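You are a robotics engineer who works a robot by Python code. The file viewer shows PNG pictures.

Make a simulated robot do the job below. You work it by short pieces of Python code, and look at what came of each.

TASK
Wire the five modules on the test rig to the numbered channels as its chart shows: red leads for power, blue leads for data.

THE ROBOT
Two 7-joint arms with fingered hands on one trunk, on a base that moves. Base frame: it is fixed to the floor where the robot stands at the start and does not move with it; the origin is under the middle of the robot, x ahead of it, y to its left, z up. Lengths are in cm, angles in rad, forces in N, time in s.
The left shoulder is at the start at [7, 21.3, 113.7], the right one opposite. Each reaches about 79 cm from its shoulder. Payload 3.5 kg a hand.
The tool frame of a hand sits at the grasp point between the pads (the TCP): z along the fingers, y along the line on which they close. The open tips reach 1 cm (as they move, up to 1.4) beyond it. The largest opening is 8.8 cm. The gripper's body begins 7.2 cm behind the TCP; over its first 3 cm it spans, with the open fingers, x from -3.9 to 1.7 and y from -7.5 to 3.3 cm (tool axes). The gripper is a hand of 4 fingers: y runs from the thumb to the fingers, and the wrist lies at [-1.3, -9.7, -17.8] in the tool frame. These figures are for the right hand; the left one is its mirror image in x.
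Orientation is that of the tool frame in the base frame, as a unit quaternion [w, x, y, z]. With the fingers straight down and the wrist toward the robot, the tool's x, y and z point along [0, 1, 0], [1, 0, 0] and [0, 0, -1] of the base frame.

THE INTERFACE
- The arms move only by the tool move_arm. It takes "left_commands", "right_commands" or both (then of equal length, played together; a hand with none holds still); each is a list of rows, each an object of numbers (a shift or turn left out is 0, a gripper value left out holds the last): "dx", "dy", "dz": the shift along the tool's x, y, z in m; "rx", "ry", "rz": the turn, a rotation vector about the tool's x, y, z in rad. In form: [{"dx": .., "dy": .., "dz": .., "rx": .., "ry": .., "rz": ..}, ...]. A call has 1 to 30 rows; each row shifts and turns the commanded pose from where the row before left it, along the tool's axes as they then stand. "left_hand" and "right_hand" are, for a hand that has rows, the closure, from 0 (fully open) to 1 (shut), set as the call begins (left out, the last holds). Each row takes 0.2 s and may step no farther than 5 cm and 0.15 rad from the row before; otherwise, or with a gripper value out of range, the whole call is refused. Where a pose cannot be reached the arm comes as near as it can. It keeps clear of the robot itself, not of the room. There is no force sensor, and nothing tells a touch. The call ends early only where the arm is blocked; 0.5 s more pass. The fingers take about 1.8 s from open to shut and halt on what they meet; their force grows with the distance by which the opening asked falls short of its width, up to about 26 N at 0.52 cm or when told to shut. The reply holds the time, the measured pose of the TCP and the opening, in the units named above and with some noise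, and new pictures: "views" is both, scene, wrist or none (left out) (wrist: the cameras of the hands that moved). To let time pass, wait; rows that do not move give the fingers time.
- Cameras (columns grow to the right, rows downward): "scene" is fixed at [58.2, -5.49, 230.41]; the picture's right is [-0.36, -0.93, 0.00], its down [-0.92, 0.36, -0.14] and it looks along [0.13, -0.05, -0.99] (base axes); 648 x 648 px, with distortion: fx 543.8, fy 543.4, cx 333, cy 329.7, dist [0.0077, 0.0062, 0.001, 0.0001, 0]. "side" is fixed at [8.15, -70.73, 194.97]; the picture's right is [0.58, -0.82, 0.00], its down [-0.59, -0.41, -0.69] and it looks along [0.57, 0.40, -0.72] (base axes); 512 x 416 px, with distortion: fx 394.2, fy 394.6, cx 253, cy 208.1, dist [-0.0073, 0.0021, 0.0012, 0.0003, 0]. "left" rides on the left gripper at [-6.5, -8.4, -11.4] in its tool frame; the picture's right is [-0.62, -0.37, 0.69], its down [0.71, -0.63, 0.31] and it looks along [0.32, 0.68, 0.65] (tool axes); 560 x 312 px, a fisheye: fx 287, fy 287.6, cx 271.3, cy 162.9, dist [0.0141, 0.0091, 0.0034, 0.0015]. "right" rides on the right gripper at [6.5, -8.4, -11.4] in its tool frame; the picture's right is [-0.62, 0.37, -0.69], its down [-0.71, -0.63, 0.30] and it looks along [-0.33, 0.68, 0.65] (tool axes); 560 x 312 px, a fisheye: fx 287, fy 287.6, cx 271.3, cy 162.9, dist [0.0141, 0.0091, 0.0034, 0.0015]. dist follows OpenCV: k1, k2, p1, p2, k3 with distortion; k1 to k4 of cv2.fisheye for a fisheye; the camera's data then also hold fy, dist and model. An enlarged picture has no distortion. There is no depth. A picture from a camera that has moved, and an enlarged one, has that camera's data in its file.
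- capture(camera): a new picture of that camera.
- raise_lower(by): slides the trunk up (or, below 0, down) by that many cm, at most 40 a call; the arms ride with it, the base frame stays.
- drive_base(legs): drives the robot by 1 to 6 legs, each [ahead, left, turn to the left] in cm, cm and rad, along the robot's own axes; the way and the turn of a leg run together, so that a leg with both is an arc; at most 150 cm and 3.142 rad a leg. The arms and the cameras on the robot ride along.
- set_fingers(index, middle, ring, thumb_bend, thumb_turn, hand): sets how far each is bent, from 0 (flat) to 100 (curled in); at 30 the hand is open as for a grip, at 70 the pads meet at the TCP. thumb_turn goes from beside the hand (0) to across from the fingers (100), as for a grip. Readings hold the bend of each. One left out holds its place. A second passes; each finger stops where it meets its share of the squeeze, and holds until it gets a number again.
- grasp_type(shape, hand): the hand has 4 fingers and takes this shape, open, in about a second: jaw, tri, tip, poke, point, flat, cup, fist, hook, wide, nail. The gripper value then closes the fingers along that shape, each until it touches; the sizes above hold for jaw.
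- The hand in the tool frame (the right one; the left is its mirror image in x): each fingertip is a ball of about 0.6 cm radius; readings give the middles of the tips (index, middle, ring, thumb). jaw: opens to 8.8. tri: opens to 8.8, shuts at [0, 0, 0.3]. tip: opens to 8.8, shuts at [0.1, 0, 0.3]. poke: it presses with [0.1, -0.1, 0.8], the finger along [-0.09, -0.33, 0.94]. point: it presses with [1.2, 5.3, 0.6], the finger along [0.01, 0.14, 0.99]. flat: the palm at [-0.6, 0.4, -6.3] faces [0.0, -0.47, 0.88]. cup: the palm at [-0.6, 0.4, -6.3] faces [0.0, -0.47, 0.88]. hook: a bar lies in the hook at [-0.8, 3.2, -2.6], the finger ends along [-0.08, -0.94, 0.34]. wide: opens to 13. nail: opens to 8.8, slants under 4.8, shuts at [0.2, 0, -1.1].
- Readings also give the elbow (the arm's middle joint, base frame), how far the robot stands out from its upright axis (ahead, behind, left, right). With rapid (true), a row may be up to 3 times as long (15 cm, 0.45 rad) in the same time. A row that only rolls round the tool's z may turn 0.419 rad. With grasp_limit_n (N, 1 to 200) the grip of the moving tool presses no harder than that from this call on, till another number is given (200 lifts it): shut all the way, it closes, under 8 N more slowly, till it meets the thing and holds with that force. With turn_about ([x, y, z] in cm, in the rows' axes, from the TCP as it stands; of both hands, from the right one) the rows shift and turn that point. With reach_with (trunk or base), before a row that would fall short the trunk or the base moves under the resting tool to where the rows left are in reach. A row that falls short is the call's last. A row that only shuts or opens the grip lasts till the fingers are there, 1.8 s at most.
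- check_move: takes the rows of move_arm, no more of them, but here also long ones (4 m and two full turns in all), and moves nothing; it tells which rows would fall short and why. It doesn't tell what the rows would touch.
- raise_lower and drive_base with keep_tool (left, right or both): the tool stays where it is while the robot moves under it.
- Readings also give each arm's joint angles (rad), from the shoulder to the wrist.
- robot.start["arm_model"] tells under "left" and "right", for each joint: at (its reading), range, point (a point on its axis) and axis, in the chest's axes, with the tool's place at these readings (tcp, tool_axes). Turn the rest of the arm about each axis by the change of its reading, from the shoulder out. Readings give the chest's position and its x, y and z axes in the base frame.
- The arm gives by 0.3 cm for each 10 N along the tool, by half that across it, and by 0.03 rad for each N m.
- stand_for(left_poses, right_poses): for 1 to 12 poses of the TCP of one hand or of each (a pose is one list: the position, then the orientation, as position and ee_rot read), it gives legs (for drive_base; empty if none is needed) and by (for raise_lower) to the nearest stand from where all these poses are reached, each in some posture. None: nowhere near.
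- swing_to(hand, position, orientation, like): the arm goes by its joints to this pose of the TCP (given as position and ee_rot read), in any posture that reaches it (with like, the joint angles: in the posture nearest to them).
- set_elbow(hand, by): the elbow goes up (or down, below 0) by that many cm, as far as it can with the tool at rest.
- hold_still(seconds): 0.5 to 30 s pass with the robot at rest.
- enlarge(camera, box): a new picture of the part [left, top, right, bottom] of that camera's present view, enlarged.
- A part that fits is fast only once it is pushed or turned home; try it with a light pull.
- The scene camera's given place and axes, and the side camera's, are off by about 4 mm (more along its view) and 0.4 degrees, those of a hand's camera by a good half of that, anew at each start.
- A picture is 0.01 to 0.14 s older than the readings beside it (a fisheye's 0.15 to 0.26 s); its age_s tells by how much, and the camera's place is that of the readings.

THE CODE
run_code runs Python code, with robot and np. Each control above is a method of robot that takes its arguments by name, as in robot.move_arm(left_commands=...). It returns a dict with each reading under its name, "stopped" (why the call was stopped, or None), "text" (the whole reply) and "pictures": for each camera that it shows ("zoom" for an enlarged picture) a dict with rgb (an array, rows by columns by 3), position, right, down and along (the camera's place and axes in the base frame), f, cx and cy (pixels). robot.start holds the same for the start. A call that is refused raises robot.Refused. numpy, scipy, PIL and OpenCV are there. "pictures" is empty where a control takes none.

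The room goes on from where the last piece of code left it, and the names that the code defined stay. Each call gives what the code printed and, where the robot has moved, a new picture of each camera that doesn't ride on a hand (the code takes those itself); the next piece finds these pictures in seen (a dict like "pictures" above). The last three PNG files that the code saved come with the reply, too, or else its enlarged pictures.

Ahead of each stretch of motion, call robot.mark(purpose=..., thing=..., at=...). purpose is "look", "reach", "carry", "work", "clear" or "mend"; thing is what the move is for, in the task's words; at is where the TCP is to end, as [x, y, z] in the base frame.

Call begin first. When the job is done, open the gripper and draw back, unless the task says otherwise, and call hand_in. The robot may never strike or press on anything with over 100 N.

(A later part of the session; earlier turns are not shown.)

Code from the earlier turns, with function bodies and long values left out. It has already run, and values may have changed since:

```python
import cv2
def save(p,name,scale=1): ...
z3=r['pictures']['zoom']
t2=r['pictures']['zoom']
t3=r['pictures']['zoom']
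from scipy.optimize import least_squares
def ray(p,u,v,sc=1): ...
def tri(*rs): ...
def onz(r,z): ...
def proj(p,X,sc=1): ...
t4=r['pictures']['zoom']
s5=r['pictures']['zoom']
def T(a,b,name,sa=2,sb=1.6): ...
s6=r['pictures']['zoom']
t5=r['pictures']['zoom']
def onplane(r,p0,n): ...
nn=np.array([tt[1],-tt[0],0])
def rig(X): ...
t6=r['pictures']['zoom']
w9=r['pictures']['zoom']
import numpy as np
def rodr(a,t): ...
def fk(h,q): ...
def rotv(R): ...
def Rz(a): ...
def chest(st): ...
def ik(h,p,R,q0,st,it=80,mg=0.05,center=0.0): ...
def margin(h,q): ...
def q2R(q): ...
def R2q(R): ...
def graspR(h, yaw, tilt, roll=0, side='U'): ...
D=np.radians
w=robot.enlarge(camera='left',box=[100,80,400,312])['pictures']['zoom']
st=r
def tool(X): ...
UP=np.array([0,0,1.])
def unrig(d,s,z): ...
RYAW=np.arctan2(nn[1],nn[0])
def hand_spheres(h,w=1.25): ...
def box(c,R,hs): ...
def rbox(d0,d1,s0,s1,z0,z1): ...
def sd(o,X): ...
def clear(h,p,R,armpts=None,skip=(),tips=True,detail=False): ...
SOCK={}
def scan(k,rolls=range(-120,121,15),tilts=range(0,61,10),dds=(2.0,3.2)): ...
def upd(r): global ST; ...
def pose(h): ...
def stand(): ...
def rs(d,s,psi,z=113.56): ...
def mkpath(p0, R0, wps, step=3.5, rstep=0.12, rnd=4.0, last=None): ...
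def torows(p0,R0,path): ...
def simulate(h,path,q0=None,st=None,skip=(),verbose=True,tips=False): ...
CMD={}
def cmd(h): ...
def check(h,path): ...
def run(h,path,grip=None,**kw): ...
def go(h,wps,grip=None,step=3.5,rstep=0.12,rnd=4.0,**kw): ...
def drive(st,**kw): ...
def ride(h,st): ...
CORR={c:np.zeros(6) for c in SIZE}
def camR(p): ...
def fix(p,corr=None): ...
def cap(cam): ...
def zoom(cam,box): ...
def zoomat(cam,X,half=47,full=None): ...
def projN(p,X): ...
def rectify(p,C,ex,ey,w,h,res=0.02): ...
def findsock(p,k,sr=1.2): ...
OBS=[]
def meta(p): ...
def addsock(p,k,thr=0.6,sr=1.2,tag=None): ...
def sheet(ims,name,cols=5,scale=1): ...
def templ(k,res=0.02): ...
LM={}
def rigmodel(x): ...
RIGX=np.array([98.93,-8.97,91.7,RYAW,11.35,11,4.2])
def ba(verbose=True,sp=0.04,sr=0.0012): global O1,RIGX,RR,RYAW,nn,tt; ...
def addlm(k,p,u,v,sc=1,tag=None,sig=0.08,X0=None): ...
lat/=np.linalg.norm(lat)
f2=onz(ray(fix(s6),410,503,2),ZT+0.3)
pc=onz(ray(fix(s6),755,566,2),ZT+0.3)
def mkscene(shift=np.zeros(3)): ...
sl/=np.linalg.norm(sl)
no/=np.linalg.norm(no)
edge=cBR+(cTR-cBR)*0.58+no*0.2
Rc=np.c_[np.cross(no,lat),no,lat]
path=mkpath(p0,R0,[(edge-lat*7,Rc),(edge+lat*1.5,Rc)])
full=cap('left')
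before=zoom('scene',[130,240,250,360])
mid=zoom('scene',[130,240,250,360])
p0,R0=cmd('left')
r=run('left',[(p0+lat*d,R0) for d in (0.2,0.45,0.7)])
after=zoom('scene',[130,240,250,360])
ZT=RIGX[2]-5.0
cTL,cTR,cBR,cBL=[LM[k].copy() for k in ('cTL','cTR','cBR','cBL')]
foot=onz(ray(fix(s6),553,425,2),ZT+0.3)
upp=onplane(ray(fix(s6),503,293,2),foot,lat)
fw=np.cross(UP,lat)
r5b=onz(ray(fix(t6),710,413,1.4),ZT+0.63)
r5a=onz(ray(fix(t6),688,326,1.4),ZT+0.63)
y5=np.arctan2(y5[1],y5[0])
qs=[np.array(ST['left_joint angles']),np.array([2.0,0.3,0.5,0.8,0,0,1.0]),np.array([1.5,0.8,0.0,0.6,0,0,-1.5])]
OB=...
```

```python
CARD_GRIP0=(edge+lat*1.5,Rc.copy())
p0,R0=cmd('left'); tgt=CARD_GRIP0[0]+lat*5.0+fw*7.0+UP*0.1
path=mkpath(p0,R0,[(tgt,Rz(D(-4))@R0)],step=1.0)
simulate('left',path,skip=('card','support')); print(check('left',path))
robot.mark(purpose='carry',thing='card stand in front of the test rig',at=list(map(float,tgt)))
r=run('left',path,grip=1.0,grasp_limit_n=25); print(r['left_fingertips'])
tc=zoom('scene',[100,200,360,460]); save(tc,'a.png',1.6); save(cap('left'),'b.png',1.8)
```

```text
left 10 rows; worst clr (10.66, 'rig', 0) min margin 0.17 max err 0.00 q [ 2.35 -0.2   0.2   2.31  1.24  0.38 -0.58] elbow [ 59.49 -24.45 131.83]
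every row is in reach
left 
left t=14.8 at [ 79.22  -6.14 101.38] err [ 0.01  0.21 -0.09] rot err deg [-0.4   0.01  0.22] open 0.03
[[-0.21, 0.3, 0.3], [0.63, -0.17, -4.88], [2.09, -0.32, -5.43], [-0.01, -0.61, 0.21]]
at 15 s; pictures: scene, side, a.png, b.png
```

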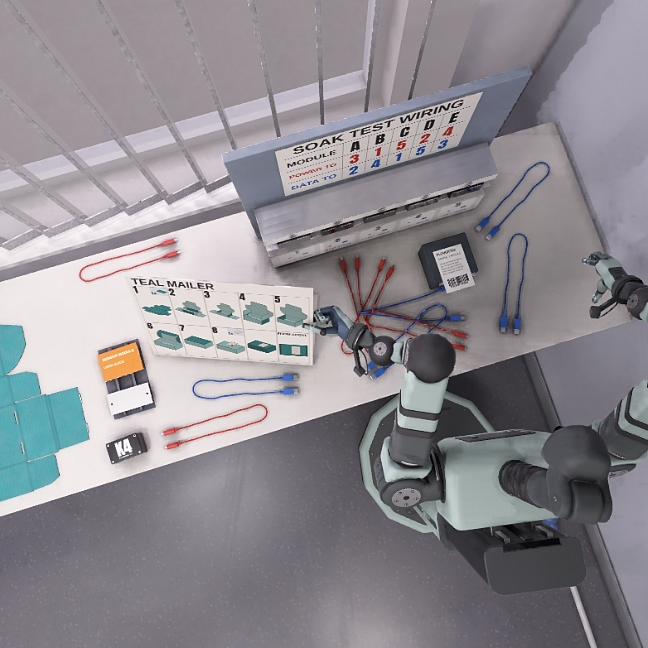

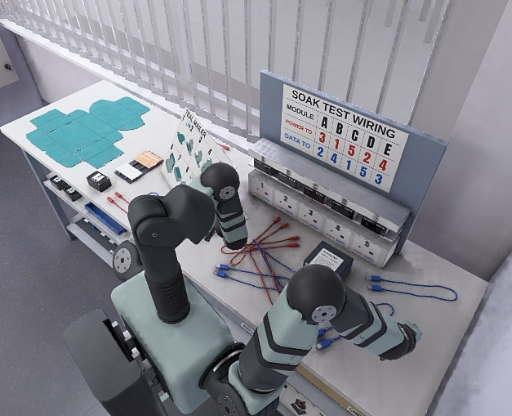

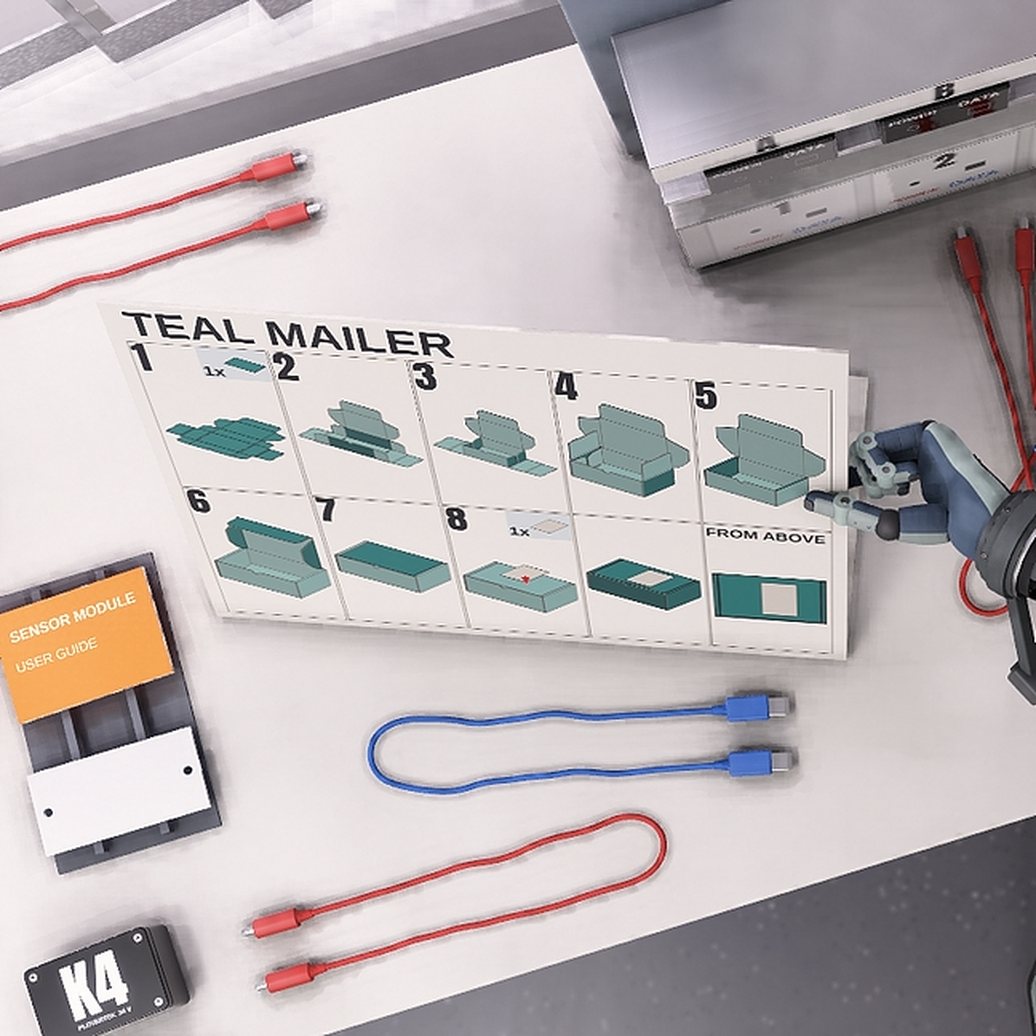

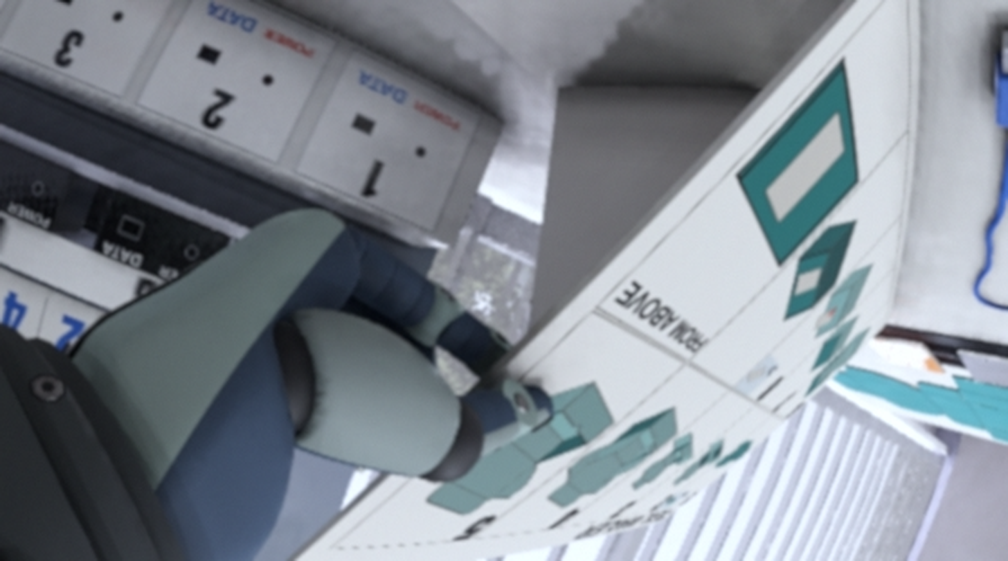

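```python
src6='''
def setcard(TL,TR,BR,BL):
    global CARD
    CARD=dict(TL=TL,TR=TR,BR=BR,BL=BL)
    la0=(TL-TR+BL-BR); la0[2]=0; la0/=np.linalg.norm(la0); ang=np.arctan2(la0[1],la0[0])-np.arctan2(lat[1],lat[0]); Q=Rz(ang)
    c0=(cTL+cTR+cBL+cBR)/4; c1=(TL+TR+BL+BR)/4; c1[2]=c0[2]; tf=lambda X:Q@(X-c0)+c1; O0=mkscene()
    o=O0['card']; OB['card']=('b',tf(o[1]),Q@o[2],o[3]); OB['support']=('p',[(tf(p),Q@n) for p,n in O0['support'][1]])
    CARD.update(lat=la0,tf=tf,Q=Q); print('card moved',c1-c0,'turned',np.degrees(ang))
# plug frame: x along the axis (toward the tip), origin at the body's front face
PD=dict(red=dict(L=2.8,r=0.63,pl=0.85,pr=0.25),blue=dict(L=2.8,w=0.85,t=0.6,pl=1.15,pw=0.6,pt=0.4))
def bodypts(kind):
    d=PD[kind]
    if kind=='red':
        a=np.arange(48)/48*2*np.pi; return np.vstack([np.c_[np.full(48,x),r*np.cos(a),r*np.sin(a)] for x,r in ((0,d['r']-0.06),(-0.06,d['r']),(-d['L']+0.06,d['r']),(-d['L'],d['r']-0.06))])
    b=0.08; P=[]
    for sx in (0,1):
        for sy in (-1,1):
            for sz in (-1,1):
                for j in range(3):
                    v=np.array([d['L']/2,d['w'],d['t']])-b; v[j]+=b; P.append([-d['L']/2+(2*sx-1)*v[0],sy*v[1],sz*v[2]])
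    return np.array(P)
def pinpts(kind):
    d=PD[kind]
    if kind=='red':
        a=np.arange(24)/24*2*np.pi; return np.vstack([np.c_[np.full(24,x),r*np.cos(a),r*np.sin(a)] for x,r in ((0,d['pr']),(d['pl']-0.2,d['pr']),(d['pl'],d['pr']*0.5))])
    return np.array([[x,sy*(d['pw']-c),sz*(d['pt']-c)] for x,c in ((0,0),(d['pl']-0.2,0),(d['pl'],0.12)) for sy in (-1,1) for sz in (-1,1)])
def colour(I,kind):
    I=cv2.GaussianBlur(I.astype(np.float32),(0,0),0.8); r,g,b=I[...,0],I[...,1],I[...,2]
    if kind=='red': return (r-(g+b)/2)
    return (b-(r+g)/2)
def hull(uv): return cv2.convexHull(uv.astype(np.float32),returnPoints=False)[:,0]
def edgepts(p,kind,c,R,sr=0.25,thr=None):
    q=fix(p); V=bodypts(kind); uv=projN(q,c+V@R.T); H=hull(uv); ppc=p['f']/((c-q['position'])@q['along']); C=colour(p['rgb'],kind); cen=uv.mean(0); out=[]
    ts=np.arange(-sr*ppc,sr*ppc+1e-6,max(0.5,ppc/150)); acc=0
    rel=projN(q,c+np.array([[-PD[kind]['L'],0,0],[-PD[kind]['L']-1.5,0,0]])@R.T); rd=(rel[1]-rel[0])/np.linalg.norm(rel[1]-rel[0])
    for i,j in zip(H,np.roll(H,-1)):
        e=uv[j]-uv[i]; L=np.linalg.norm(e)
        if L<1e-6: continue
        n=np.array([e[1],-e[0]])/L; n*=np.sign(n@(uv[i]-cen)); sp=0.1*ppc
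        for s in np.arange((sp-acc)%sp,L,sp):
            t=s/L; x=uv[i]+e*t
            if (x-rel[0])@rd>-0.35*ppc and abs(np.cross(rd,x-rel[0]))<0.42*ppc: continue
            xy=(x+ts[:,None]*n).astype(np.float32)
            if xy.min()<1 or xy[:,0].max()>C.shape[1]-2 or xy[:,1].max()>C.shape[0]-2: continue
            v=cv2.remap(C,xy[None,:,0],xy[None,:,1],cv2.INTER_LINEAR)[0]; g=-np.gradient(v); k=g.argmax()
            if k<2 or k>len(v)-3: continue
            w=max(2,int(0.07*ppc/(ts[1]-ts[0]))); vi,vo=v[max(0,k-w)],v[min(len(v)-1,k+w)]
            if vi<(thr or 22) or vo>0.6*vi: continue
            a,b=max(0,k-w),min(len(v),k+w+1); gg=np.maximum(g[a:b],0)**2; tk=(ts[a:b]*gg).sum()/gg.sum()
            out.append((V[i]*(1-t)+V[j]*t,x+tk*n,n,ppc))
        acc=(acc+L)%sp
    return out
def fitplug(ps,kind,mk,x0,prior=None,srs=(0.45,0.25,0.15,0.12),verbose=True):
    x=np.array(x0,float)
    for sr in srs:
        c,R=mk(x); E=[(fix(p),edgepts(p,kind,c,R,sr)) for p in ps]; E=[(q,np.array([e[0] for e in L]),np.array([e[1] for e in L]),np.array([e[2] for e in L]),L[0][3]) for q,L in E if len(L)>4]
        def res(x):
            c,R=mk(x); r=[((projN(q,c+V@R.T)-U)*N).sum(1)/ppc/0.02 for q,V,U,N,ppc in E]
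            if prior is not None: r.append(prior(x))
            return np.concatenate(r)
        s=least_squares(res,x,loss='cauchy',f_scale=max(1.0,sr/0.1)); x=s.x
    r=res(x)
    if verbose: print('fit n',[len(e[1]) for e in E],'med|r| %.3f'%(np.median(np.abs(r))*0.02),'inl %.2f'%(np.abs(r)<2).mean())
    return x
def overlay(p,kind,c,R,extra=(),half=None,size=520):
    q=fix(p); cen=projN(q,c-R[:,0]*0.8); ppc=p['f']/((c-q['position'])@q['along']); half=(half or 3.2)*ppc; k=size/(2*half)
    M=np.array([[k,0,size/2-k*cen[0]],[0,k,size/2-k*cen[1]]]); I=cv2.warpAffine(p['rgb'],M,(size,size),flags=cv2.INTER_CUBIC)
    g=I.mean()/255; I=(255*(I/255.)**min(1,np.log(0.45)/np.log(max(g,0.05)))).astype(np.uint8).copy()
    tf=lambda X:((projN(q,X)-cen)*k+size/2)
    for V,col in ((bodypts(kind),(0,255,0)),(pinpts(kind),(255,255,0))):
        uv=tf(c+V@R.T); cv2.polylines(I,[(uv[hull(uv)]*16).astype(np.int32)],True,col,1,cv2.LINE_AA,4)
    for X in extra:
        X=np.atleast_2d(X); uv=tf(X)
        if len(X)==1: cv2.drawMarker(I,tuple(int(round(a)) for a in uv[0]),(0,255,255),0,9)
        else: cv2.polylines(I,[(uv*16).astype(np.int32)],False,(0,255,255),1,cv2.LINE_AA,4)
    return I
def hh(kind): return PD[kind]['r'] if kind=='red' else PD[kind]['t']
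def tablefit(ps,kind,ctr,yaw,freez=False,roll=0,**kw):
    def mk(x):
        R=Rz(x[2])@rodr(np.array([0,1.,0]),x[4])@rodr(np.array([1.,0,0]),roll); return np.array([x[0],x[1],x[3]])+R[:,0]*PD[kind]['L']/2,R
    z0=ZT+(hh(kind) if roll==0 else PD[kind]['w'])
    x=fitplug(ps,kind,mk,[ctr[0],ctr[1],yaw,z0,0],lambda x:np.array([(x[3]-z0)/(0.3 if freez else 0.002),x[4]/(0.1 if freez else 0.001)]),**kw); c,R=mk(x)
    print(kind,'centre',x[[0,1,3]],'yaw %.1f pitch %.1f'%(np.degrees(x[2]),np.degrees(x[4]))); return c,R
def yawof(R): return np.arctan2(R[1,0],R[0,0])
'''
exec(src6)
OB=mkscene()
f=fix(tc); setcard(onz(ray(f,98,302,1.6),cTL[2]),onz(ray(f,848,351,1.6),cTR[2]),onz(ray(f,847,659,1.6),cBR[2]),onz(ray(f,219,616,1.6),cBL[2])); print({k:rig(CARD[k]) for k in ('TL','TR','BR','BL')})
ims=[]; PL={}
for nm,p,(u,v),yw,kind,sc in (('r1a',t2,(175,960),-8,'red',1.6),('r1b',t2,(310,935),-21,'red',1.6),('r2a',t2,(543,953),-43,'red',1.6),('b4a',t3,(801,845),118,'blue',1.6),('b4b',t3,(896,925),118,'blue',1.6),('b2b',t5,(472,935),100,'blue',1.6)):
    c0=onz(ray(fix(p),u,v,sc),ZT+0.63); PL[nm]=tablefit([p],kind,c0,D(yw)); ims.append(overlay(p,kind,*PL[nm],size=400))
sheet(ims,'a.png',3)
```

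```text
card moved [-2.25  5.63  0.  ] turned -9.473560834769795
{'TL': array([ -0.61,  36.26, 112.44]), 'TR': array([ 14.38,  -2.88, 112.75]), 'BR': array([28.45,  2.48, 86.37]), 'BL': array([13.45, 41.64, 86.44])}
fit n [72] med|r| 0.004 inl 1.00
red centre [ 92.71 -21.79  86.77] yaw -7.2 pitch -0.0
fit n [72] med|r| 0.005 inl 1.00
red centre [ 91.85 -25.58  86.77] yaw -20.6 pitch -0.0
fit n [73] med|r| 0.005 inl 1.00
red centre [ 88.99 -31.49  86.77] yaw -43.2 pitch 0.0
fit n [49] med|r| 0.027 inl 0.61
blue centre [ 89.54 -61.75  86.74] yaw 120.1 pitch -0.0
fit n [42] med|r| 0.027 inl 0.57
blue centre [ 86.32 -63.38  86.74] yaw 120.9 pitch -0.0
fit n [44] med|r| 0.003 inl 0.96
blue centre [ 62.2  -19.9   86.74] yaw 101.6 pitch 0.0
at 15 s; pictures: a.png
```

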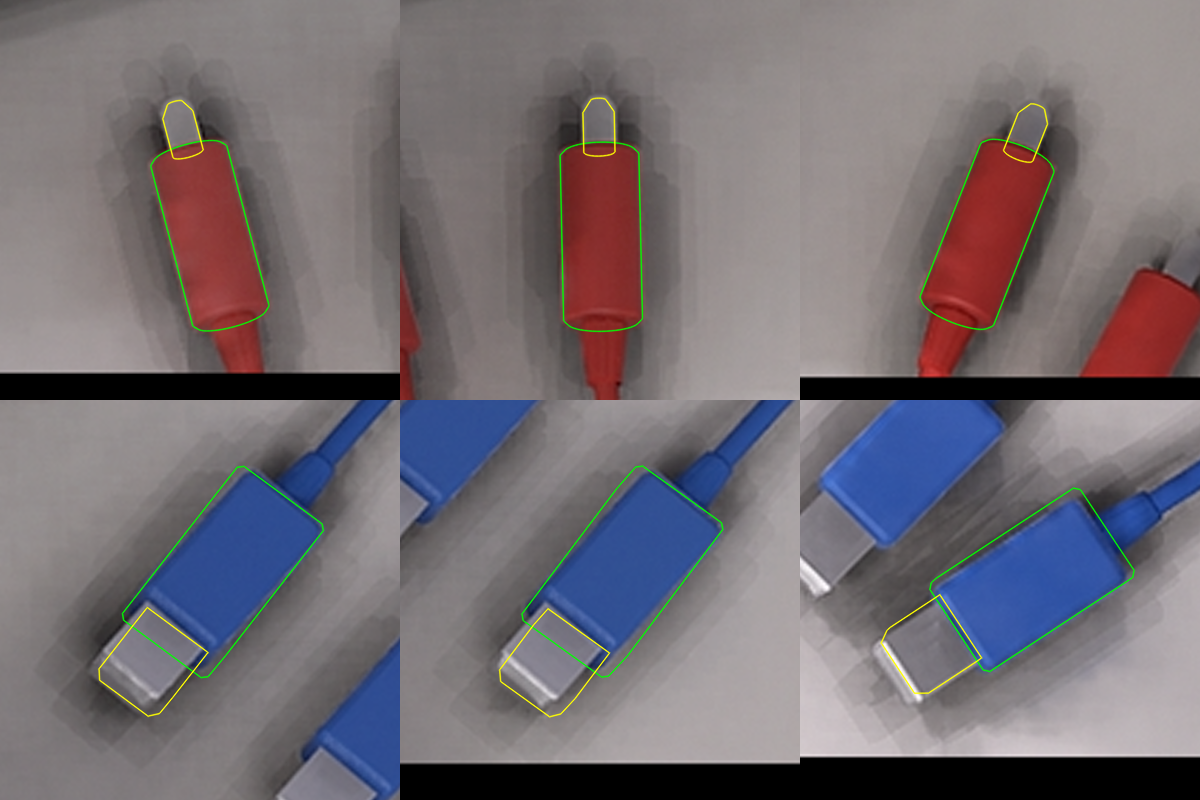

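```python
src7='''
PD['blue'].update(L=2.6,w=0.78,t=0.6,pl=1.3)
GB=dict(red=1.8,blue=1.7)
def grasp_pose(h,kind,c,R,tilt=40,roll=0,side='U',dz=0.07,back=None):
    G=graspR(h,yawof(R),D(tilt),D(roll),side); m=c-R[:,0]*(back or GB[kind])+UP*dz; return m-G@np.array([0,0,0.28]),G
def jvia(h,a,b,n=3,q0=None,st=None,qb=None):
    st=st or stand(); q0=np.array(ST[h+'_joint angles']) if q0 is None else q0
    qa=ik(h,*a,q0,st,center=0.3)[0]; qb=ik(h,*b,qa if qb is None else qb,st,center=0.3)[0]; c,C=chest(st); out=[]
    for t in np.arange(1,n+1)/(n+1):
        p,R,_,_=fk(h,qa*(1-t)+qb*t); out.append((c+C@p,C@R))
    return out
def mark(pu,th,p): robot.mark(purpose=pu,thing=th,at=[round(float(x),1) for x in p])
def hold(h,grip=None,n=1,**kw):
    a={h+'_commands':[{}]*n}
    if grip is not None: a[h+'_hand']=float(grip)
    r=upd(robot.move_arm(**a,**kw)); print('open',r[h+'_opening'],'tips',r[h+'_fingertips'][0],r[h+'_fingertips'][3],r['stopped']); return r
'''
exec(src7)
h='left'; p0,R0=cmd(h); g,G=grasp_pose(h,'red',*PL['r1b'])
a=(p0-CARD['lat']*4.5,R0); b=(g+UP*7-G[:,2]*1.0,G)
via=jvia(h,a,b); print([v[0] for v in via])
path=[(p0,R0)]+mkpath(p0,R0,[a]+via+[b,(g+UP*2.5,G)],rnd=2.5)
simulate(h,path[3:]); print(check(h,path)); print([clear(h,*x,detail=True) for x in path[1:6]])
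```

```text
[array([ 79.24, -14.  ,  96.88]), array([ 82.24, -18.53,  94.09]), array([ 86.21, -22.67,  93.53])]
left 26 rows; worst clr (3.32, 'table', 25) min margin 0.13 max err 0.00 q [ 2.04 -0.02  0.46  1.64  1.07  0.26  1.7 ] elbow [ 65.28 -21.26 124.88]
every row is in reach
left 
[{'card': 0.4}, {'card': 2.0}, {'card': 2.4}, {'card': 2.9}, {'card': 3.6}]
at 15 s; pictures: scene, side
```

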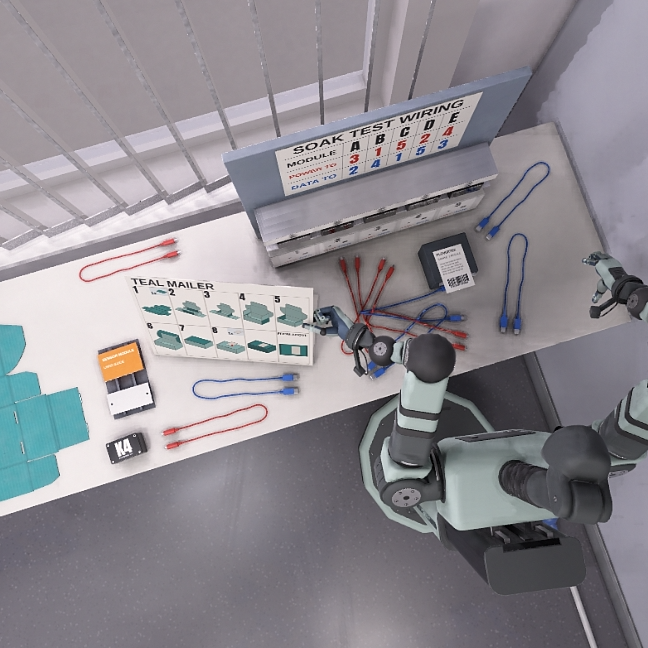

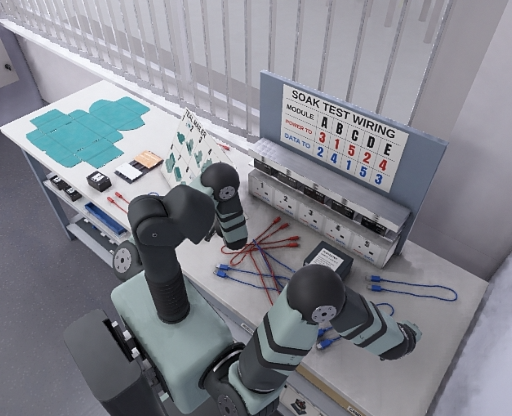

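```python
mark('clear','card stand in front of the test rig',a[0]); hold(h,0.72)
mark('reach','red lead for module A power, first plug',path[-1][0])
r=run(h,path[1:],grip=0.72); print(r['left_fingertips'])
full=cap(h); save(full,'a.png',1.8)
pz=zoomat(h,PL['r1b'][0]-PL['r1b'][1][:,0]*1.2,55,full)
sheet([overlay(pz,'red',*PL['r1b'],extra=[pose(h)[0]+pose(h)[1]@np.array(r['left_fingertips'][i]) for i in (0,3)],size=700,half=3.4)],'b.png')
```

```text
open 2.83 tips [0.02, 1.75, 0.32] [0.0, -1.91, 0.19] None
left t=22.5 at [ 91.15 -25.23  89.35] err [-0.16  0.14 -0.2 ] rot err deg [-0.4  -0.11 -0.21] open 2.83
[[0.02, 1.75, 0.32], [0.69, -0.3, -3.95], [2.11, -0.6, -4.75], [0.0, -1.91, 0.19]]
at 23 s; pictures: scene, side, a.png, b.png
```

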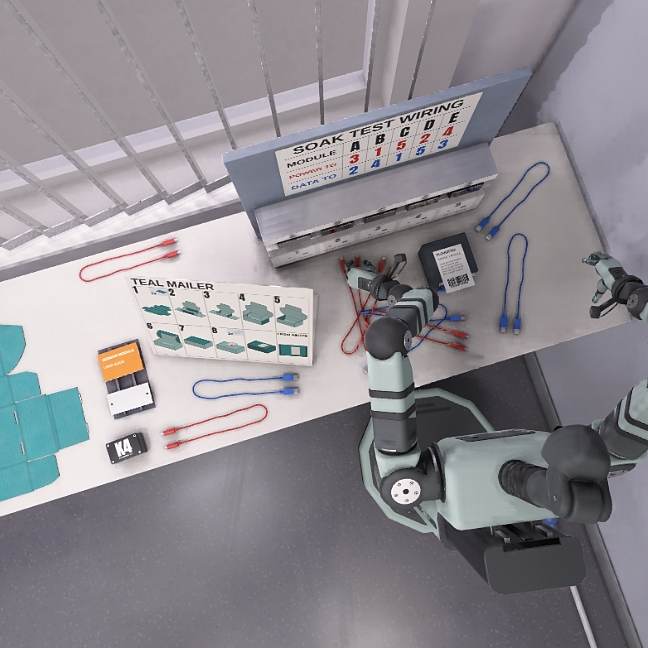

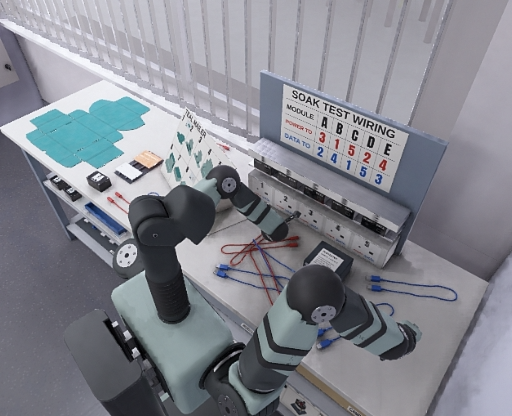

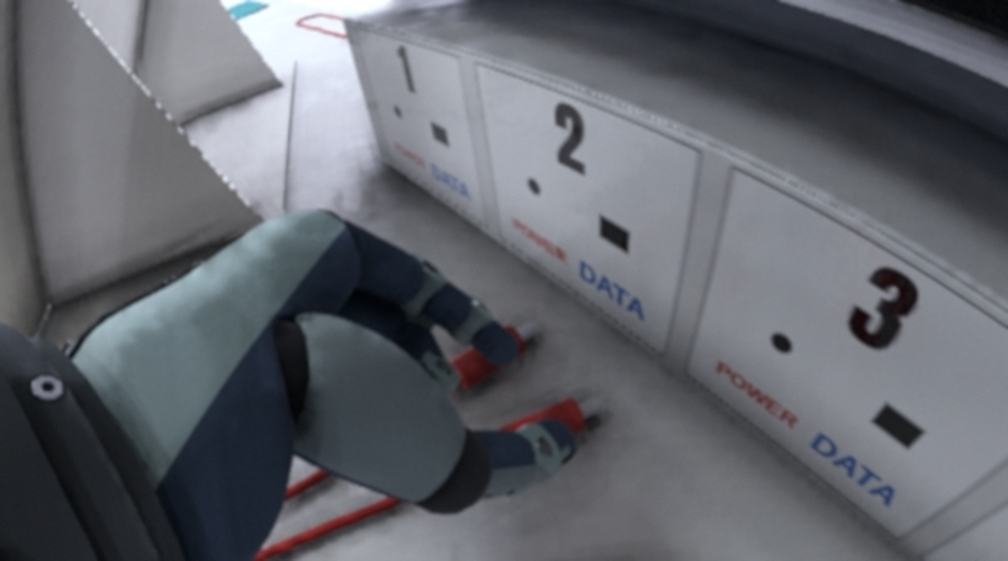

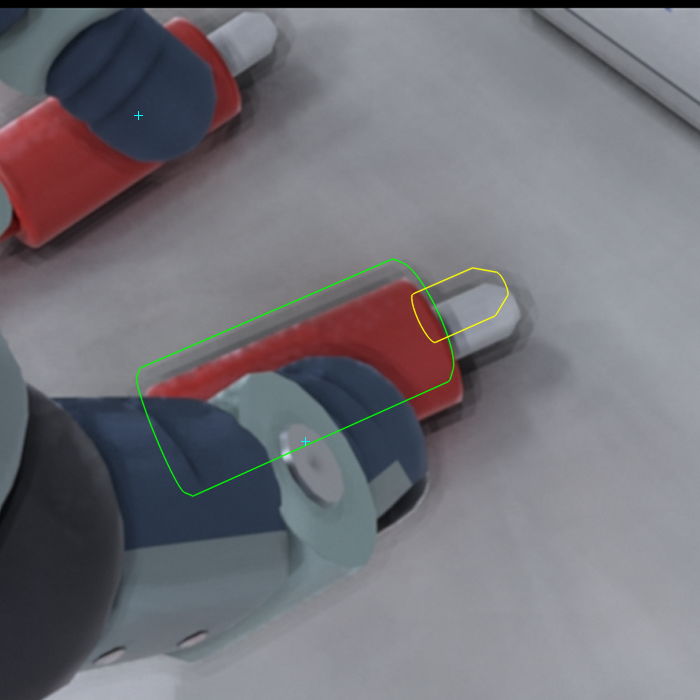

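```python
def looksock(h,ks,tag,full=None,sr=0.6,thr=0.85,half=36):
    full=full or cap(h); ims=[]
    for k in ks:
        u,v=proj(fix(full),SOCK[k])
        if not(14<u<546 and 12<v<300): continue
        dist=np.linalg.norm(SOCK[k]-full['position']); p=zoomat(h,SOCK[k],max(half,int(287*2.4/dist)),full); ims.append(addsock(p,k,thr,sr,tag=tag))
    return ims
ims=looksock(h,'1p 1d 2p 2d 3p 3d'.split(),3,full); sheet(ims,'a.png',6)
ba(); ZT=RIGX[2]-5.0
c1=tablefit([pz],'red',PL['r1b'][0]-PL['r1b'][1][:,0]*1.4,yawof(PL['r1b'][1]))
c2=tablefit([t2],'red',PL['r1b'][0]-PL['r1b'][1][:,0]*1.4,yawof(PL['r1b'][1]))
c3=tablefit([pz,t2,s5],'red',PL['r1b'][0]-PL['r1b'][1][:,0]*1.4,yawof(PL['r1b'][1]),freez=True)
sheet([overlay(pz,'red',*c1,extra=[pose(h)[0]+pose(h)[1]@np.array(ST['left_fingertips'][i]) for i in (0,3)],size=700,half=3.4)],'b.png')
print(full['position'],pose(h)[0]+pose(h)[1]@np.array([-6.5,-8.4,-11.4]),pose(h)[1].T@(full['position']-pose(h)[0]))
```

```text
left 1p score 0.96 off (s,z) [-0.31 -0.28]
left 1d score 0.97 off (s,z) [-0.24 -0.29]
left 2p score 0.98 off (s,z) [-0.15 -0.3 ]
left 2d score 0.97 off (s,z) [-0.1  -0.31]
left 3p score 0.98 off (s,z) [-0.06 -0.33]
left 3d score 0.97 off (s,z) [-0.06 -0.33]
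rig [98.67 -8.94 90.98 -4.52 11.57 11.03  4.21] +- [0.08 0.05 0.06 0.07 0.02]
scene [-0.04  0.23  0.  ] [-0.13 -0.02  0.47] +- [0.17 0.18 0.17] [0.07 0.06 0.08]
side [ 0.13 -0.05 -0.5 ] [-0.29 -0.12  0.01] +- [0.19 0.2  0.18] [0.08 0.08 0.07]
left [-0.15 -0.19 -0.11] [-0.1  -0.01 -0.11] +- [0.05 0.05 0.09] [0.08 0.08 0.07]
right [0.23 0.27 0.14] [-0.23  0.06 -0.02] +- [0.14 0.14 0.17] [0.14 0.14 0.12]
rms 0.040 worst [('left', 'cTL', 'l0', np.float64(0.19)), ('side', 'cTL', None, np.float64(0.12)), ('scene', 'cBR', None, np.float64(0.11)), ('left', 'cBR', 'l0', np.float64(0.09))]
fit n [46] med|r| 0.004 inl 1.00
red centre [ 91.92 -25.67  86.61] yaw -20.7 pitch -0.0
fit n [72] med|r| 0.004 inl 1.00
red centre [ 91.93 -25.63  86.61] yaw -20.7 pitch -0.0
fit n [47, 71, 33] med|r| 0.009 inl 0.92
red centre [ 91.93 -25.63  86.61] yaw -20.9 pitch 3.1
[ 86.16 -32.27 102.32] [ 85.94 -32.15 102.3 ] [ -6.7   -8.43 -11.26]
at 23 s; pictures: a.png, b.png
```

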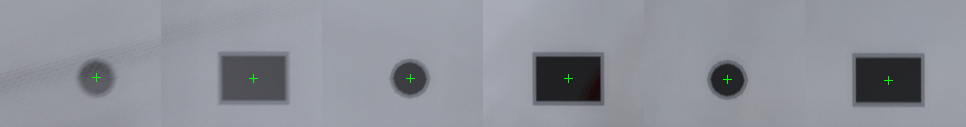

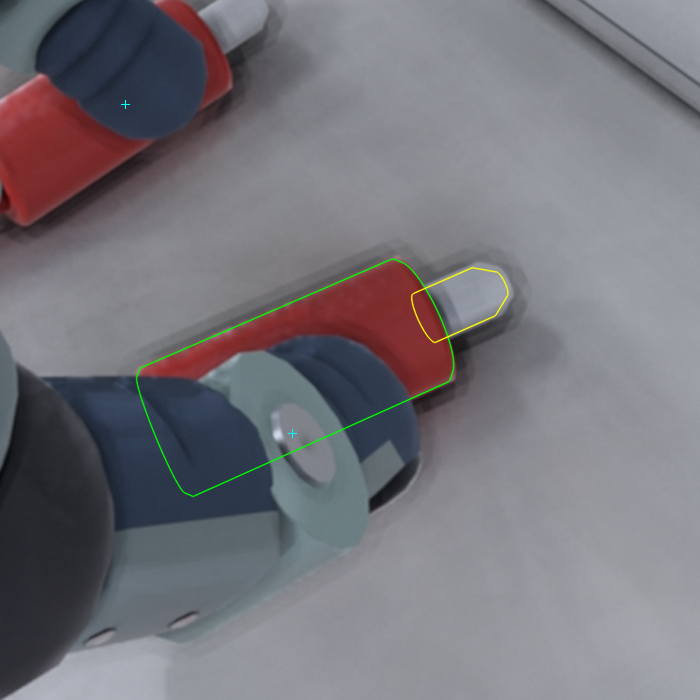

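```python
r=upd(robot.hold_still(seconds=0.5))
for hh_ in ('left','right'):
    f=cap(hh_); p,R=pose(hh_); print(hh_,p,f['position'],R.T@(f['position']-p),(R.T@camR(f)).T.round(4).tolist())
print(CMD['left'][0],ST['left_fingertips'],ST['chest position'],ST['robot x, y, heading'])
for hh_,f in (('left',w),('right',w9)):
    p=np.array(st[hh_+'_position']); R=q2R(st[hh_+'_ee_rot']); print(hh_,R.T@(f['position']-p),(R.T@camR(f)).T.round(4).tolist())
print(np.degrees(rotv(pose('left')[1]@CMD['left'][1].T)))
```

```text
left [ 91.15 -25.23  89.34] [ 86.17 -32.28 102.31] [ -6.71  -8.44 -11.25] [[-0.619, -0.3693, 0.6931], [0.7149, -0.6302, 0.3028], [0.325, 0.6829, 0.6542]]
right [ 63.77 -74.51 100.59] [ 57.32 -66.1  112.11] [  6.61  -8.34 -11.48] [[-0.6189, 0.3681, -0.6938], [-0.7151, -0.6295, 0.3039], [-0.3248, 0.6843, 0.6528]]
[ 91.31 -25.37  89.55] [[0.02, 1.75, 0.32], [0.69, -0.3, -3.95], [2.11, -0.6, -4.75], [0.0, -1.91, 0.19]] [27.69, -31.96, 113.66] [27.1, -31.9, -0.242]
left [ -6.61  -8.37 -11.41] [[-0.6193, -0.3702, 0.6925], [0.7151, -0.6301, 0.3025], [0.3243, 0.6826, 0.6549]]
right [  6.5   -8.38 -11.4 ] [[-0.6196, 0.3675, -0.6935], [-0.7142, -0.6305, 0.3039], [-0.3255, 0.6836, 0.6532]]
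[-0.4  -0.11 -0.21]
at 23 s; pictures: scene, side
```

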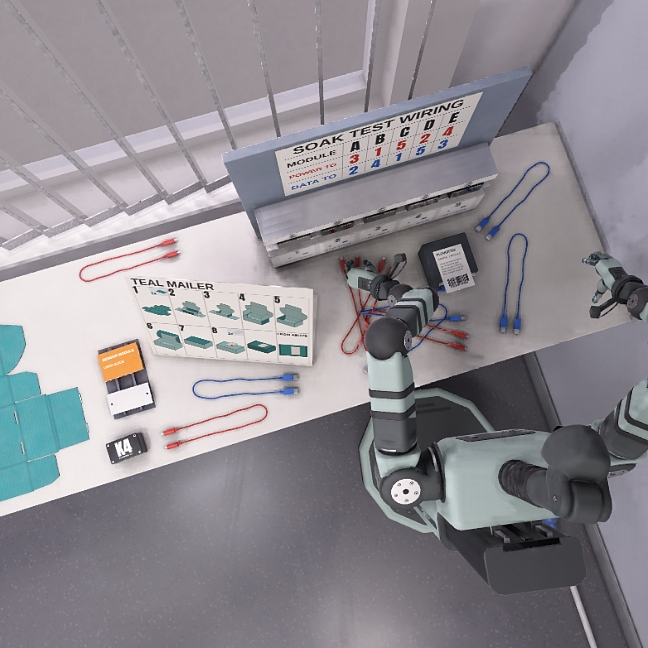

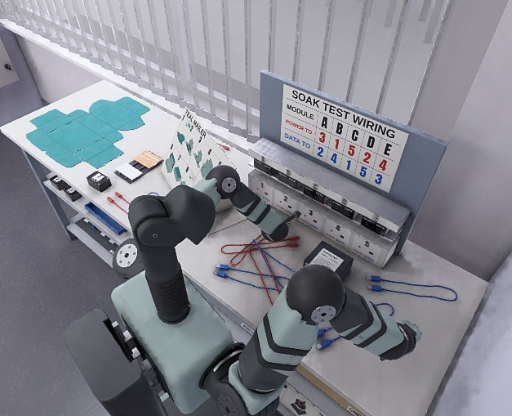

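```python
src8='''
MR=np.array([[-0.6192,-0.3688,0.6932],[0.7148,-0.6301,0.3033],[0.3249,0.6835,0.6537]]).T
MOUNT={}
for h_ in ('left','right'):
    M=MR.copy()
    if h_=='right': M=np.diag([-1,1,1])@M@np.diag([-1,1,1])
    U,_,Vt=np.linalg.svd(M); MOUNT[h_]=(np.array([-6.5 if h_=='left' else 6.5,-8.4,-11.4]),U@Vt)
def tpose(h,f=None):
    f=f or cap(h); U,_,Vt=np.linalg.svd(camR(f)); R=U@Vt@MOUNT[h][1].T; return np.array(f['position'])-R@MOUNT[h][0],R
def tocmd(h,wps,f=None):
    p,R=tpose(h,f); pc,Rc=cmd(h); dp=pc-p; dR=Rc@R.T
    return [(np.array(a)+dp,dR@B) for a,B in wps]
def tips(h,f=None):
    p,R=tpose(h,f); return [p+R@np.array(ST[h+'_fingertips'][i]) for i in (0,3)]
def terr(h,tg):
    p,R=tpose(h); print('true err',p-tg[0],np.degrees(rotv(R@tg[1].T)))
'''
exec(src8)
OB0=OB; OB=mkscene(); OB['card']=OB0['card']; OB['support']=OB0['support']
print(tpose('left'),pose('left'),tpose('right')[0],pose('right')[0])
PL['r1b']=c1; g,G=grasp_pose(h,'red',*c1)
mark('reach','red lead for module A power, first plug',g)
r=go(h,tocmd(h,[(g,G)]),step=1.2); terr(h,(g,G))
full=cap(h); pz=zoomat(h,c1[0]-c1[1][:,0]*1.2,60,full); c4=tablefit([pz],'red',c1[0]-c1[1][:,0]*1.4,yawof(c1[1]))
print([t-[0,0,ZT] for t in tips(h,full)],ST['left_fingertips'])
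sheet([overlay(pz,'red',*c4,extra=tips(h,full),size=700,half=3.2)],'b.png')
```

```text
(array([ 91.38, -25.37,  89.36]), array([[-0.71,  0.36,  0.6 ],
       [ 0.27,  0.93, -0.23],
       [-0.65, -0.01, -0.76]])) (array([ 91.15, -25.23,  89.34]), array([[-0.71,  0.36,  0.6 ],
       [ 0.27,  0.93, -0.23],
       [-0.65, -0.01, -0.76]])) [ 63.87 -74.42 100.68] [ 63.77 -74.51 100.59]
left t=24.3 at [ 91.18 -25.41  87.05] err [-0.12  0.06 -0.04] rot err deg [-0.18 -0.17  0.19] open 2.83
true err [-0.1  -0.03  0.13] [ 0.13 -0.31  0.33]
fit n [73] med|r| 0.012 inl 0.61
red centre [ 91.98 -25.45  86.61] yaw -20.5 pitch -0.0
[array([ 92.06, -23.92,   0.79]), array([ 90.72, -27.33,   0.89])] [[0.02, 1.75, 0.32], [0.69, -0.3, -3.95], [2.11, -0.6, -4.75], [0.0, -1.91, 0.19]]
at 24 s; pictures: scene, side, b.png
```

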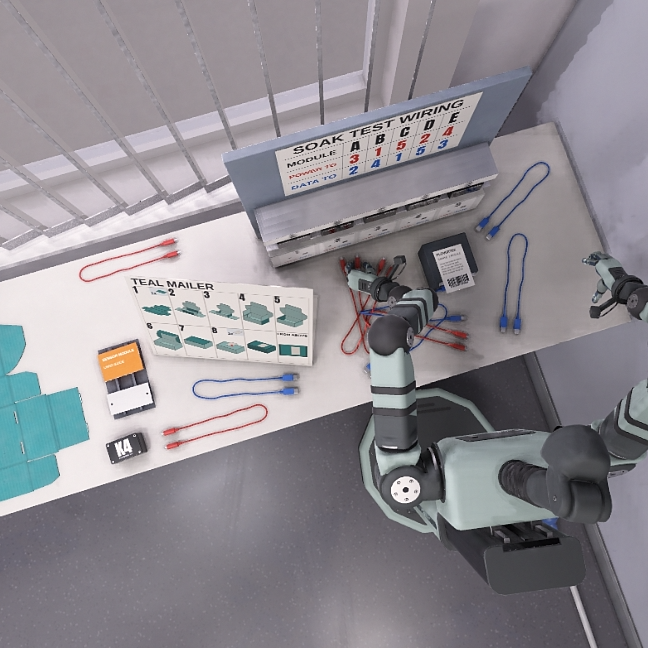

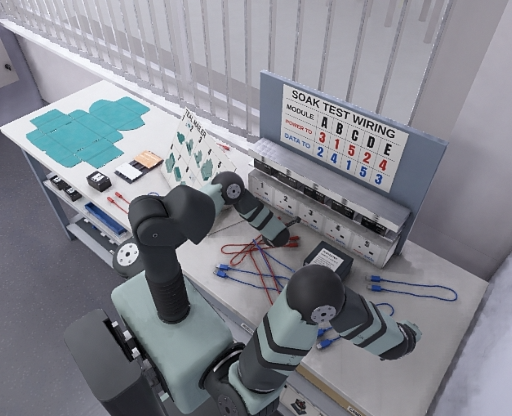

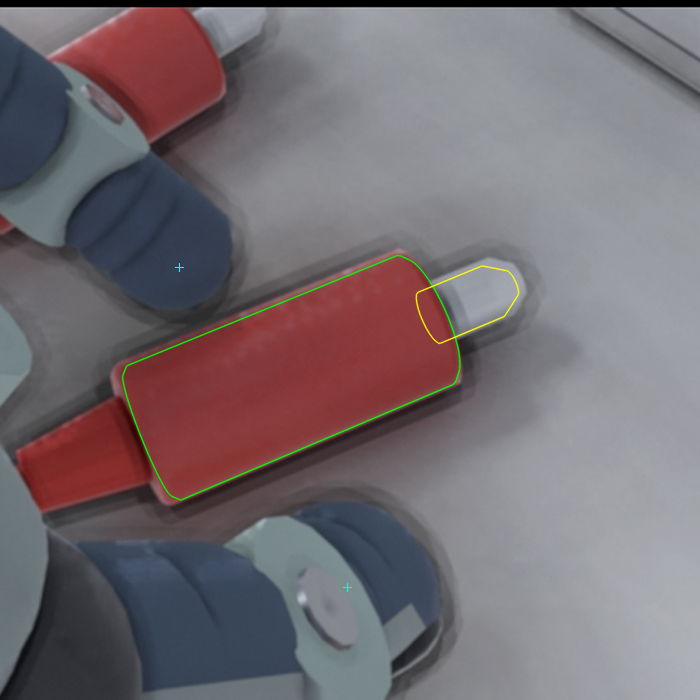

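```python
ims=looksock(h,'1p 1d 2p 2d 3p 3d'.split(),4,full)
def locate(tag,sp=0.15,sr=0.004):
    O=[o for o in OBS if o['tag']==tag]; cam=O[0]['p']['cam']
    def res(x):
        out=[x/np.array([sp]*3+[sr]*3)]
        for o in O:
            q=fix(o['p'],CORR[cam]+x); X=SOCK[o['k']] if o['k'] in SOCK else LM[o['k']]; out.append((projN(q,X)-o['uv'])/q['f']*((X-q['position'])@q['along'])/0.012)
        return np.concatenate(out)
    s=least_squares(res,np.zeros(6)); sg=np.sqrt(np.diag(np.linalg.inv(s.jac.T@s.jac))); R=camR(O[0]['p'])
    print(tag,'shift',R@s.x[:3],'rot',np.degrees(R@s.x[3:]),'sig',sg[:3],np.degrees(sg[3:]),'rms %.3f'%(np.sqrt((s.fun[6:]**2).mean())*0.012)); return s.x
for t in (1,2,3,4): locate(t)
print(tpose(h,full)[0],pose(h)[0],CMD[h][0])
for i in range(3):
    r=upd(robot.hold_still(seconds=0.5)); f=cap(h); print(r['time'],tpose(h,f)[0],pose(h)[0],tpose('right')[0],pose('right')[0],f['age_s'])
```

```text
left 1p score 0.95 off (s,z) [0.29 0.2 ]
left 1d score 0.97 off (s,z) [0.27 0.22]
left 2p score 0.98 off (s,z) [0.2  0.22]
left 2d score 0.97 off (s,z) [0.15 0.22]
left 3p score 0.98 off (s,z) [0.08 0.23]
left 3d score 0.98 off (s,z) [0.03 0.23]
1 shift [-0.07  0.1  -0.06] rot [-0.08  0.02 -0.01] sig [0.04 0.04 0.02] [0.06 0.06 0.04] rms 0.006
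2 shift [ 0.13  0.08 -0.05] rot [ 0.02  0.03 -0.2 ] sig [0.06 0.08 0.03] [0.15 0.1  0.09] rms 0.004
3 shift [-0.04 -0.07  0.11] rot [ 0.09 -0.04  0.12] sig [0.04 0.05 0.02] [0.13 0.12 0.13] rms 0.003
4 shift [ 0.13 -0.08 -0.32] rot [0.1  0.08 0.05] sig [0.03 0.05 0.02] [0.13 0.12 0.14] rms 0.003
[ 91.27 -25.49  87.02] [ 91.18 -25.41  87.05] [ 91.3  -25.47  87.09]
24.8 [ 91.27 -25.51  87.04] [ 91.17 -25.43  87.07] [ 63.86 -74.42 100.68] [ 63.77 -74.51 100.59] 0.244
25.3 [ 91.27 -25.51  87.04] [ 91.17 -25.43  87.07] [ 63.85 -74.43 100.68] [ 63.77 -74.51 100.59] 0.22
25.8 [ 91.27 -25.51  87.04] [ 91.17 -25.43  87.07] [ 63.85 -74.43 100.68] [ 63.77 -74.51 100.59] 0.229
at 26 s; pictures: scene, side, 113_zoom.png, 114_zoom.png, 115_zoom.png
```

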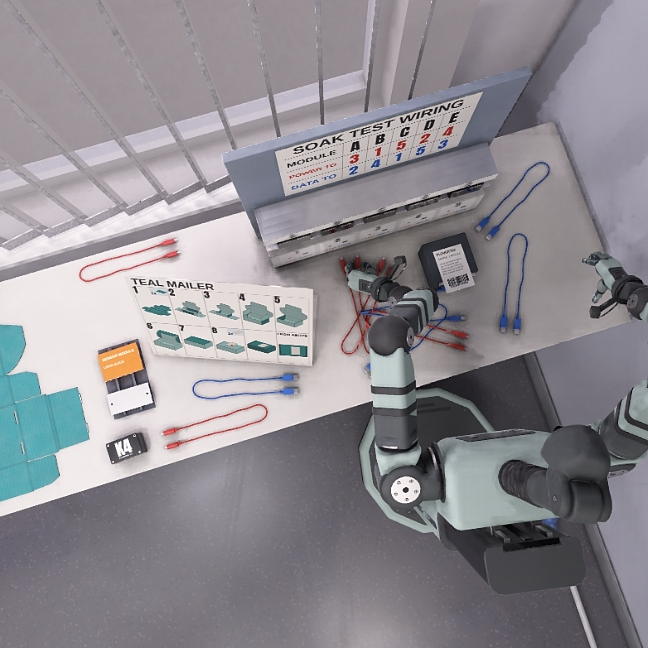

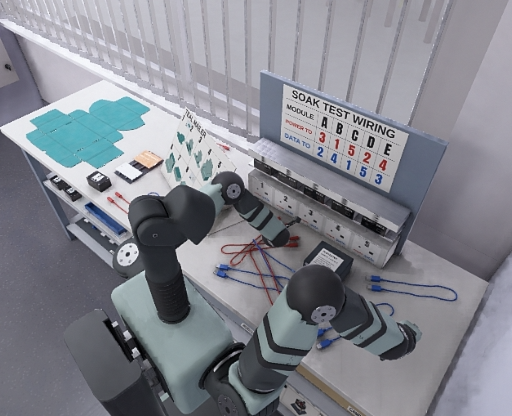

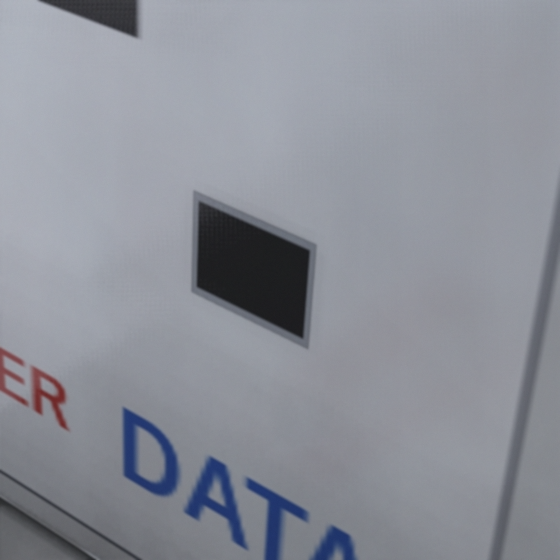

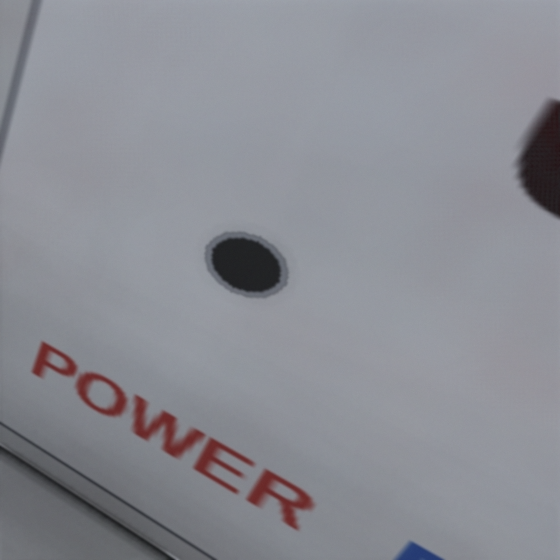

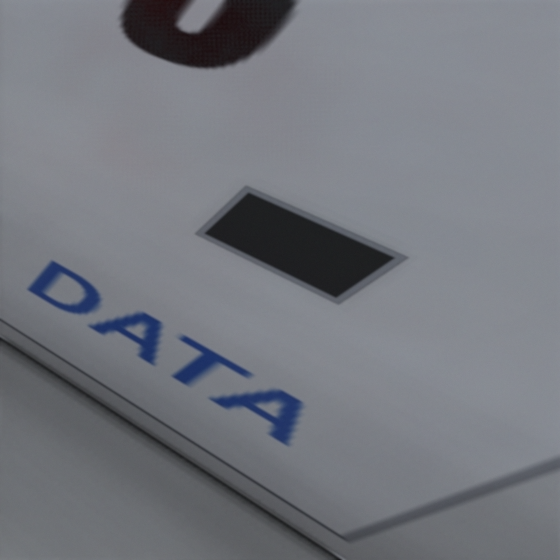

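```python
full=cap(h); ims=looksock(h,'1p 1d 2p 2d 3p 3d'.split(),5,full); x5=locate(5); sheet(ims,'a.png',6)
pz=zoomat(h,c1[0]-c1[1][:,0]*1.2,60,full)
OBS[:]=[o for o in OBS if o['tag']!=4]
Tg=ba(sp=0.12,sr=0.002); print({k:v[:3] for k,v in Tg.items()})
```

```text
left 1p score 0.96 off (s,z) [0.11 0.31]
left 1d score 0.97 off (s,z) [0.11 0.32]
left 2p score 0.98 off (s,z) [0.09 0.33]
left 2d score 0.97 off (s,z) [0.08 0.33]
left 3p score 0.98 off (s,z) [0.07 0.34]
left 3d score 0.97 off (s,z) [0.04 0.34]
5 shift [ 0.05 -0.08 -0.35] rot [0.09 0.12 0.03] sig [0.03 0.05 0.02] [0.13 0.12 0.14] rms 0.003
rig [98.69 -8.9  91.03 -4.55 11.52 11.01  4.2 ] +- [0.12 0.09 0.11 0.09 0.02]
scene [-0.09  0.25  0.24] [-0.11 -0.03  0.5 ] +- [0.18 0.18 0.2 ] [0.07 0.07 0.09]
side [ 0.09  0.06 -0.19] [-0.22 -0.11 -0.  ] +- [0.2  0.2  0.21] [0.08 0.08 0.08]
left [-0.12 -0.09  0.01] [-0.03 -0.05 -0.09] +- [0.08 0.08 0.14] [0.08 0.08 0.08]
right [0.18 0.14 0.16] [-0.16  0.05 -0.01] +- [0.15 0.15 0.2 ] [0.15 0.14 0.13]
rms 0.035 worst [('left', 'cTL', 'l0', np.float64(0.17)), ('scene', 'cBR', None, np.float64(0.11)), ('side', 'cTL', None, np.float64(0.1)), ('side', 'b3a', None, np.float64(0.08))]
{0: array([0.07, 0.06, 0.03]), 1: array([-0.02,  0.13, -0.05]), 2: array([-0.04, -0.09,  0.1 ]), 3: array([-0.07, -0.19, -0.22]), 5: array([0.05, 0.1 , 0.14]), 'l0': array([ 0.03, -0.01,  0.  ])}
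at 26 s; pictures: a.png
```

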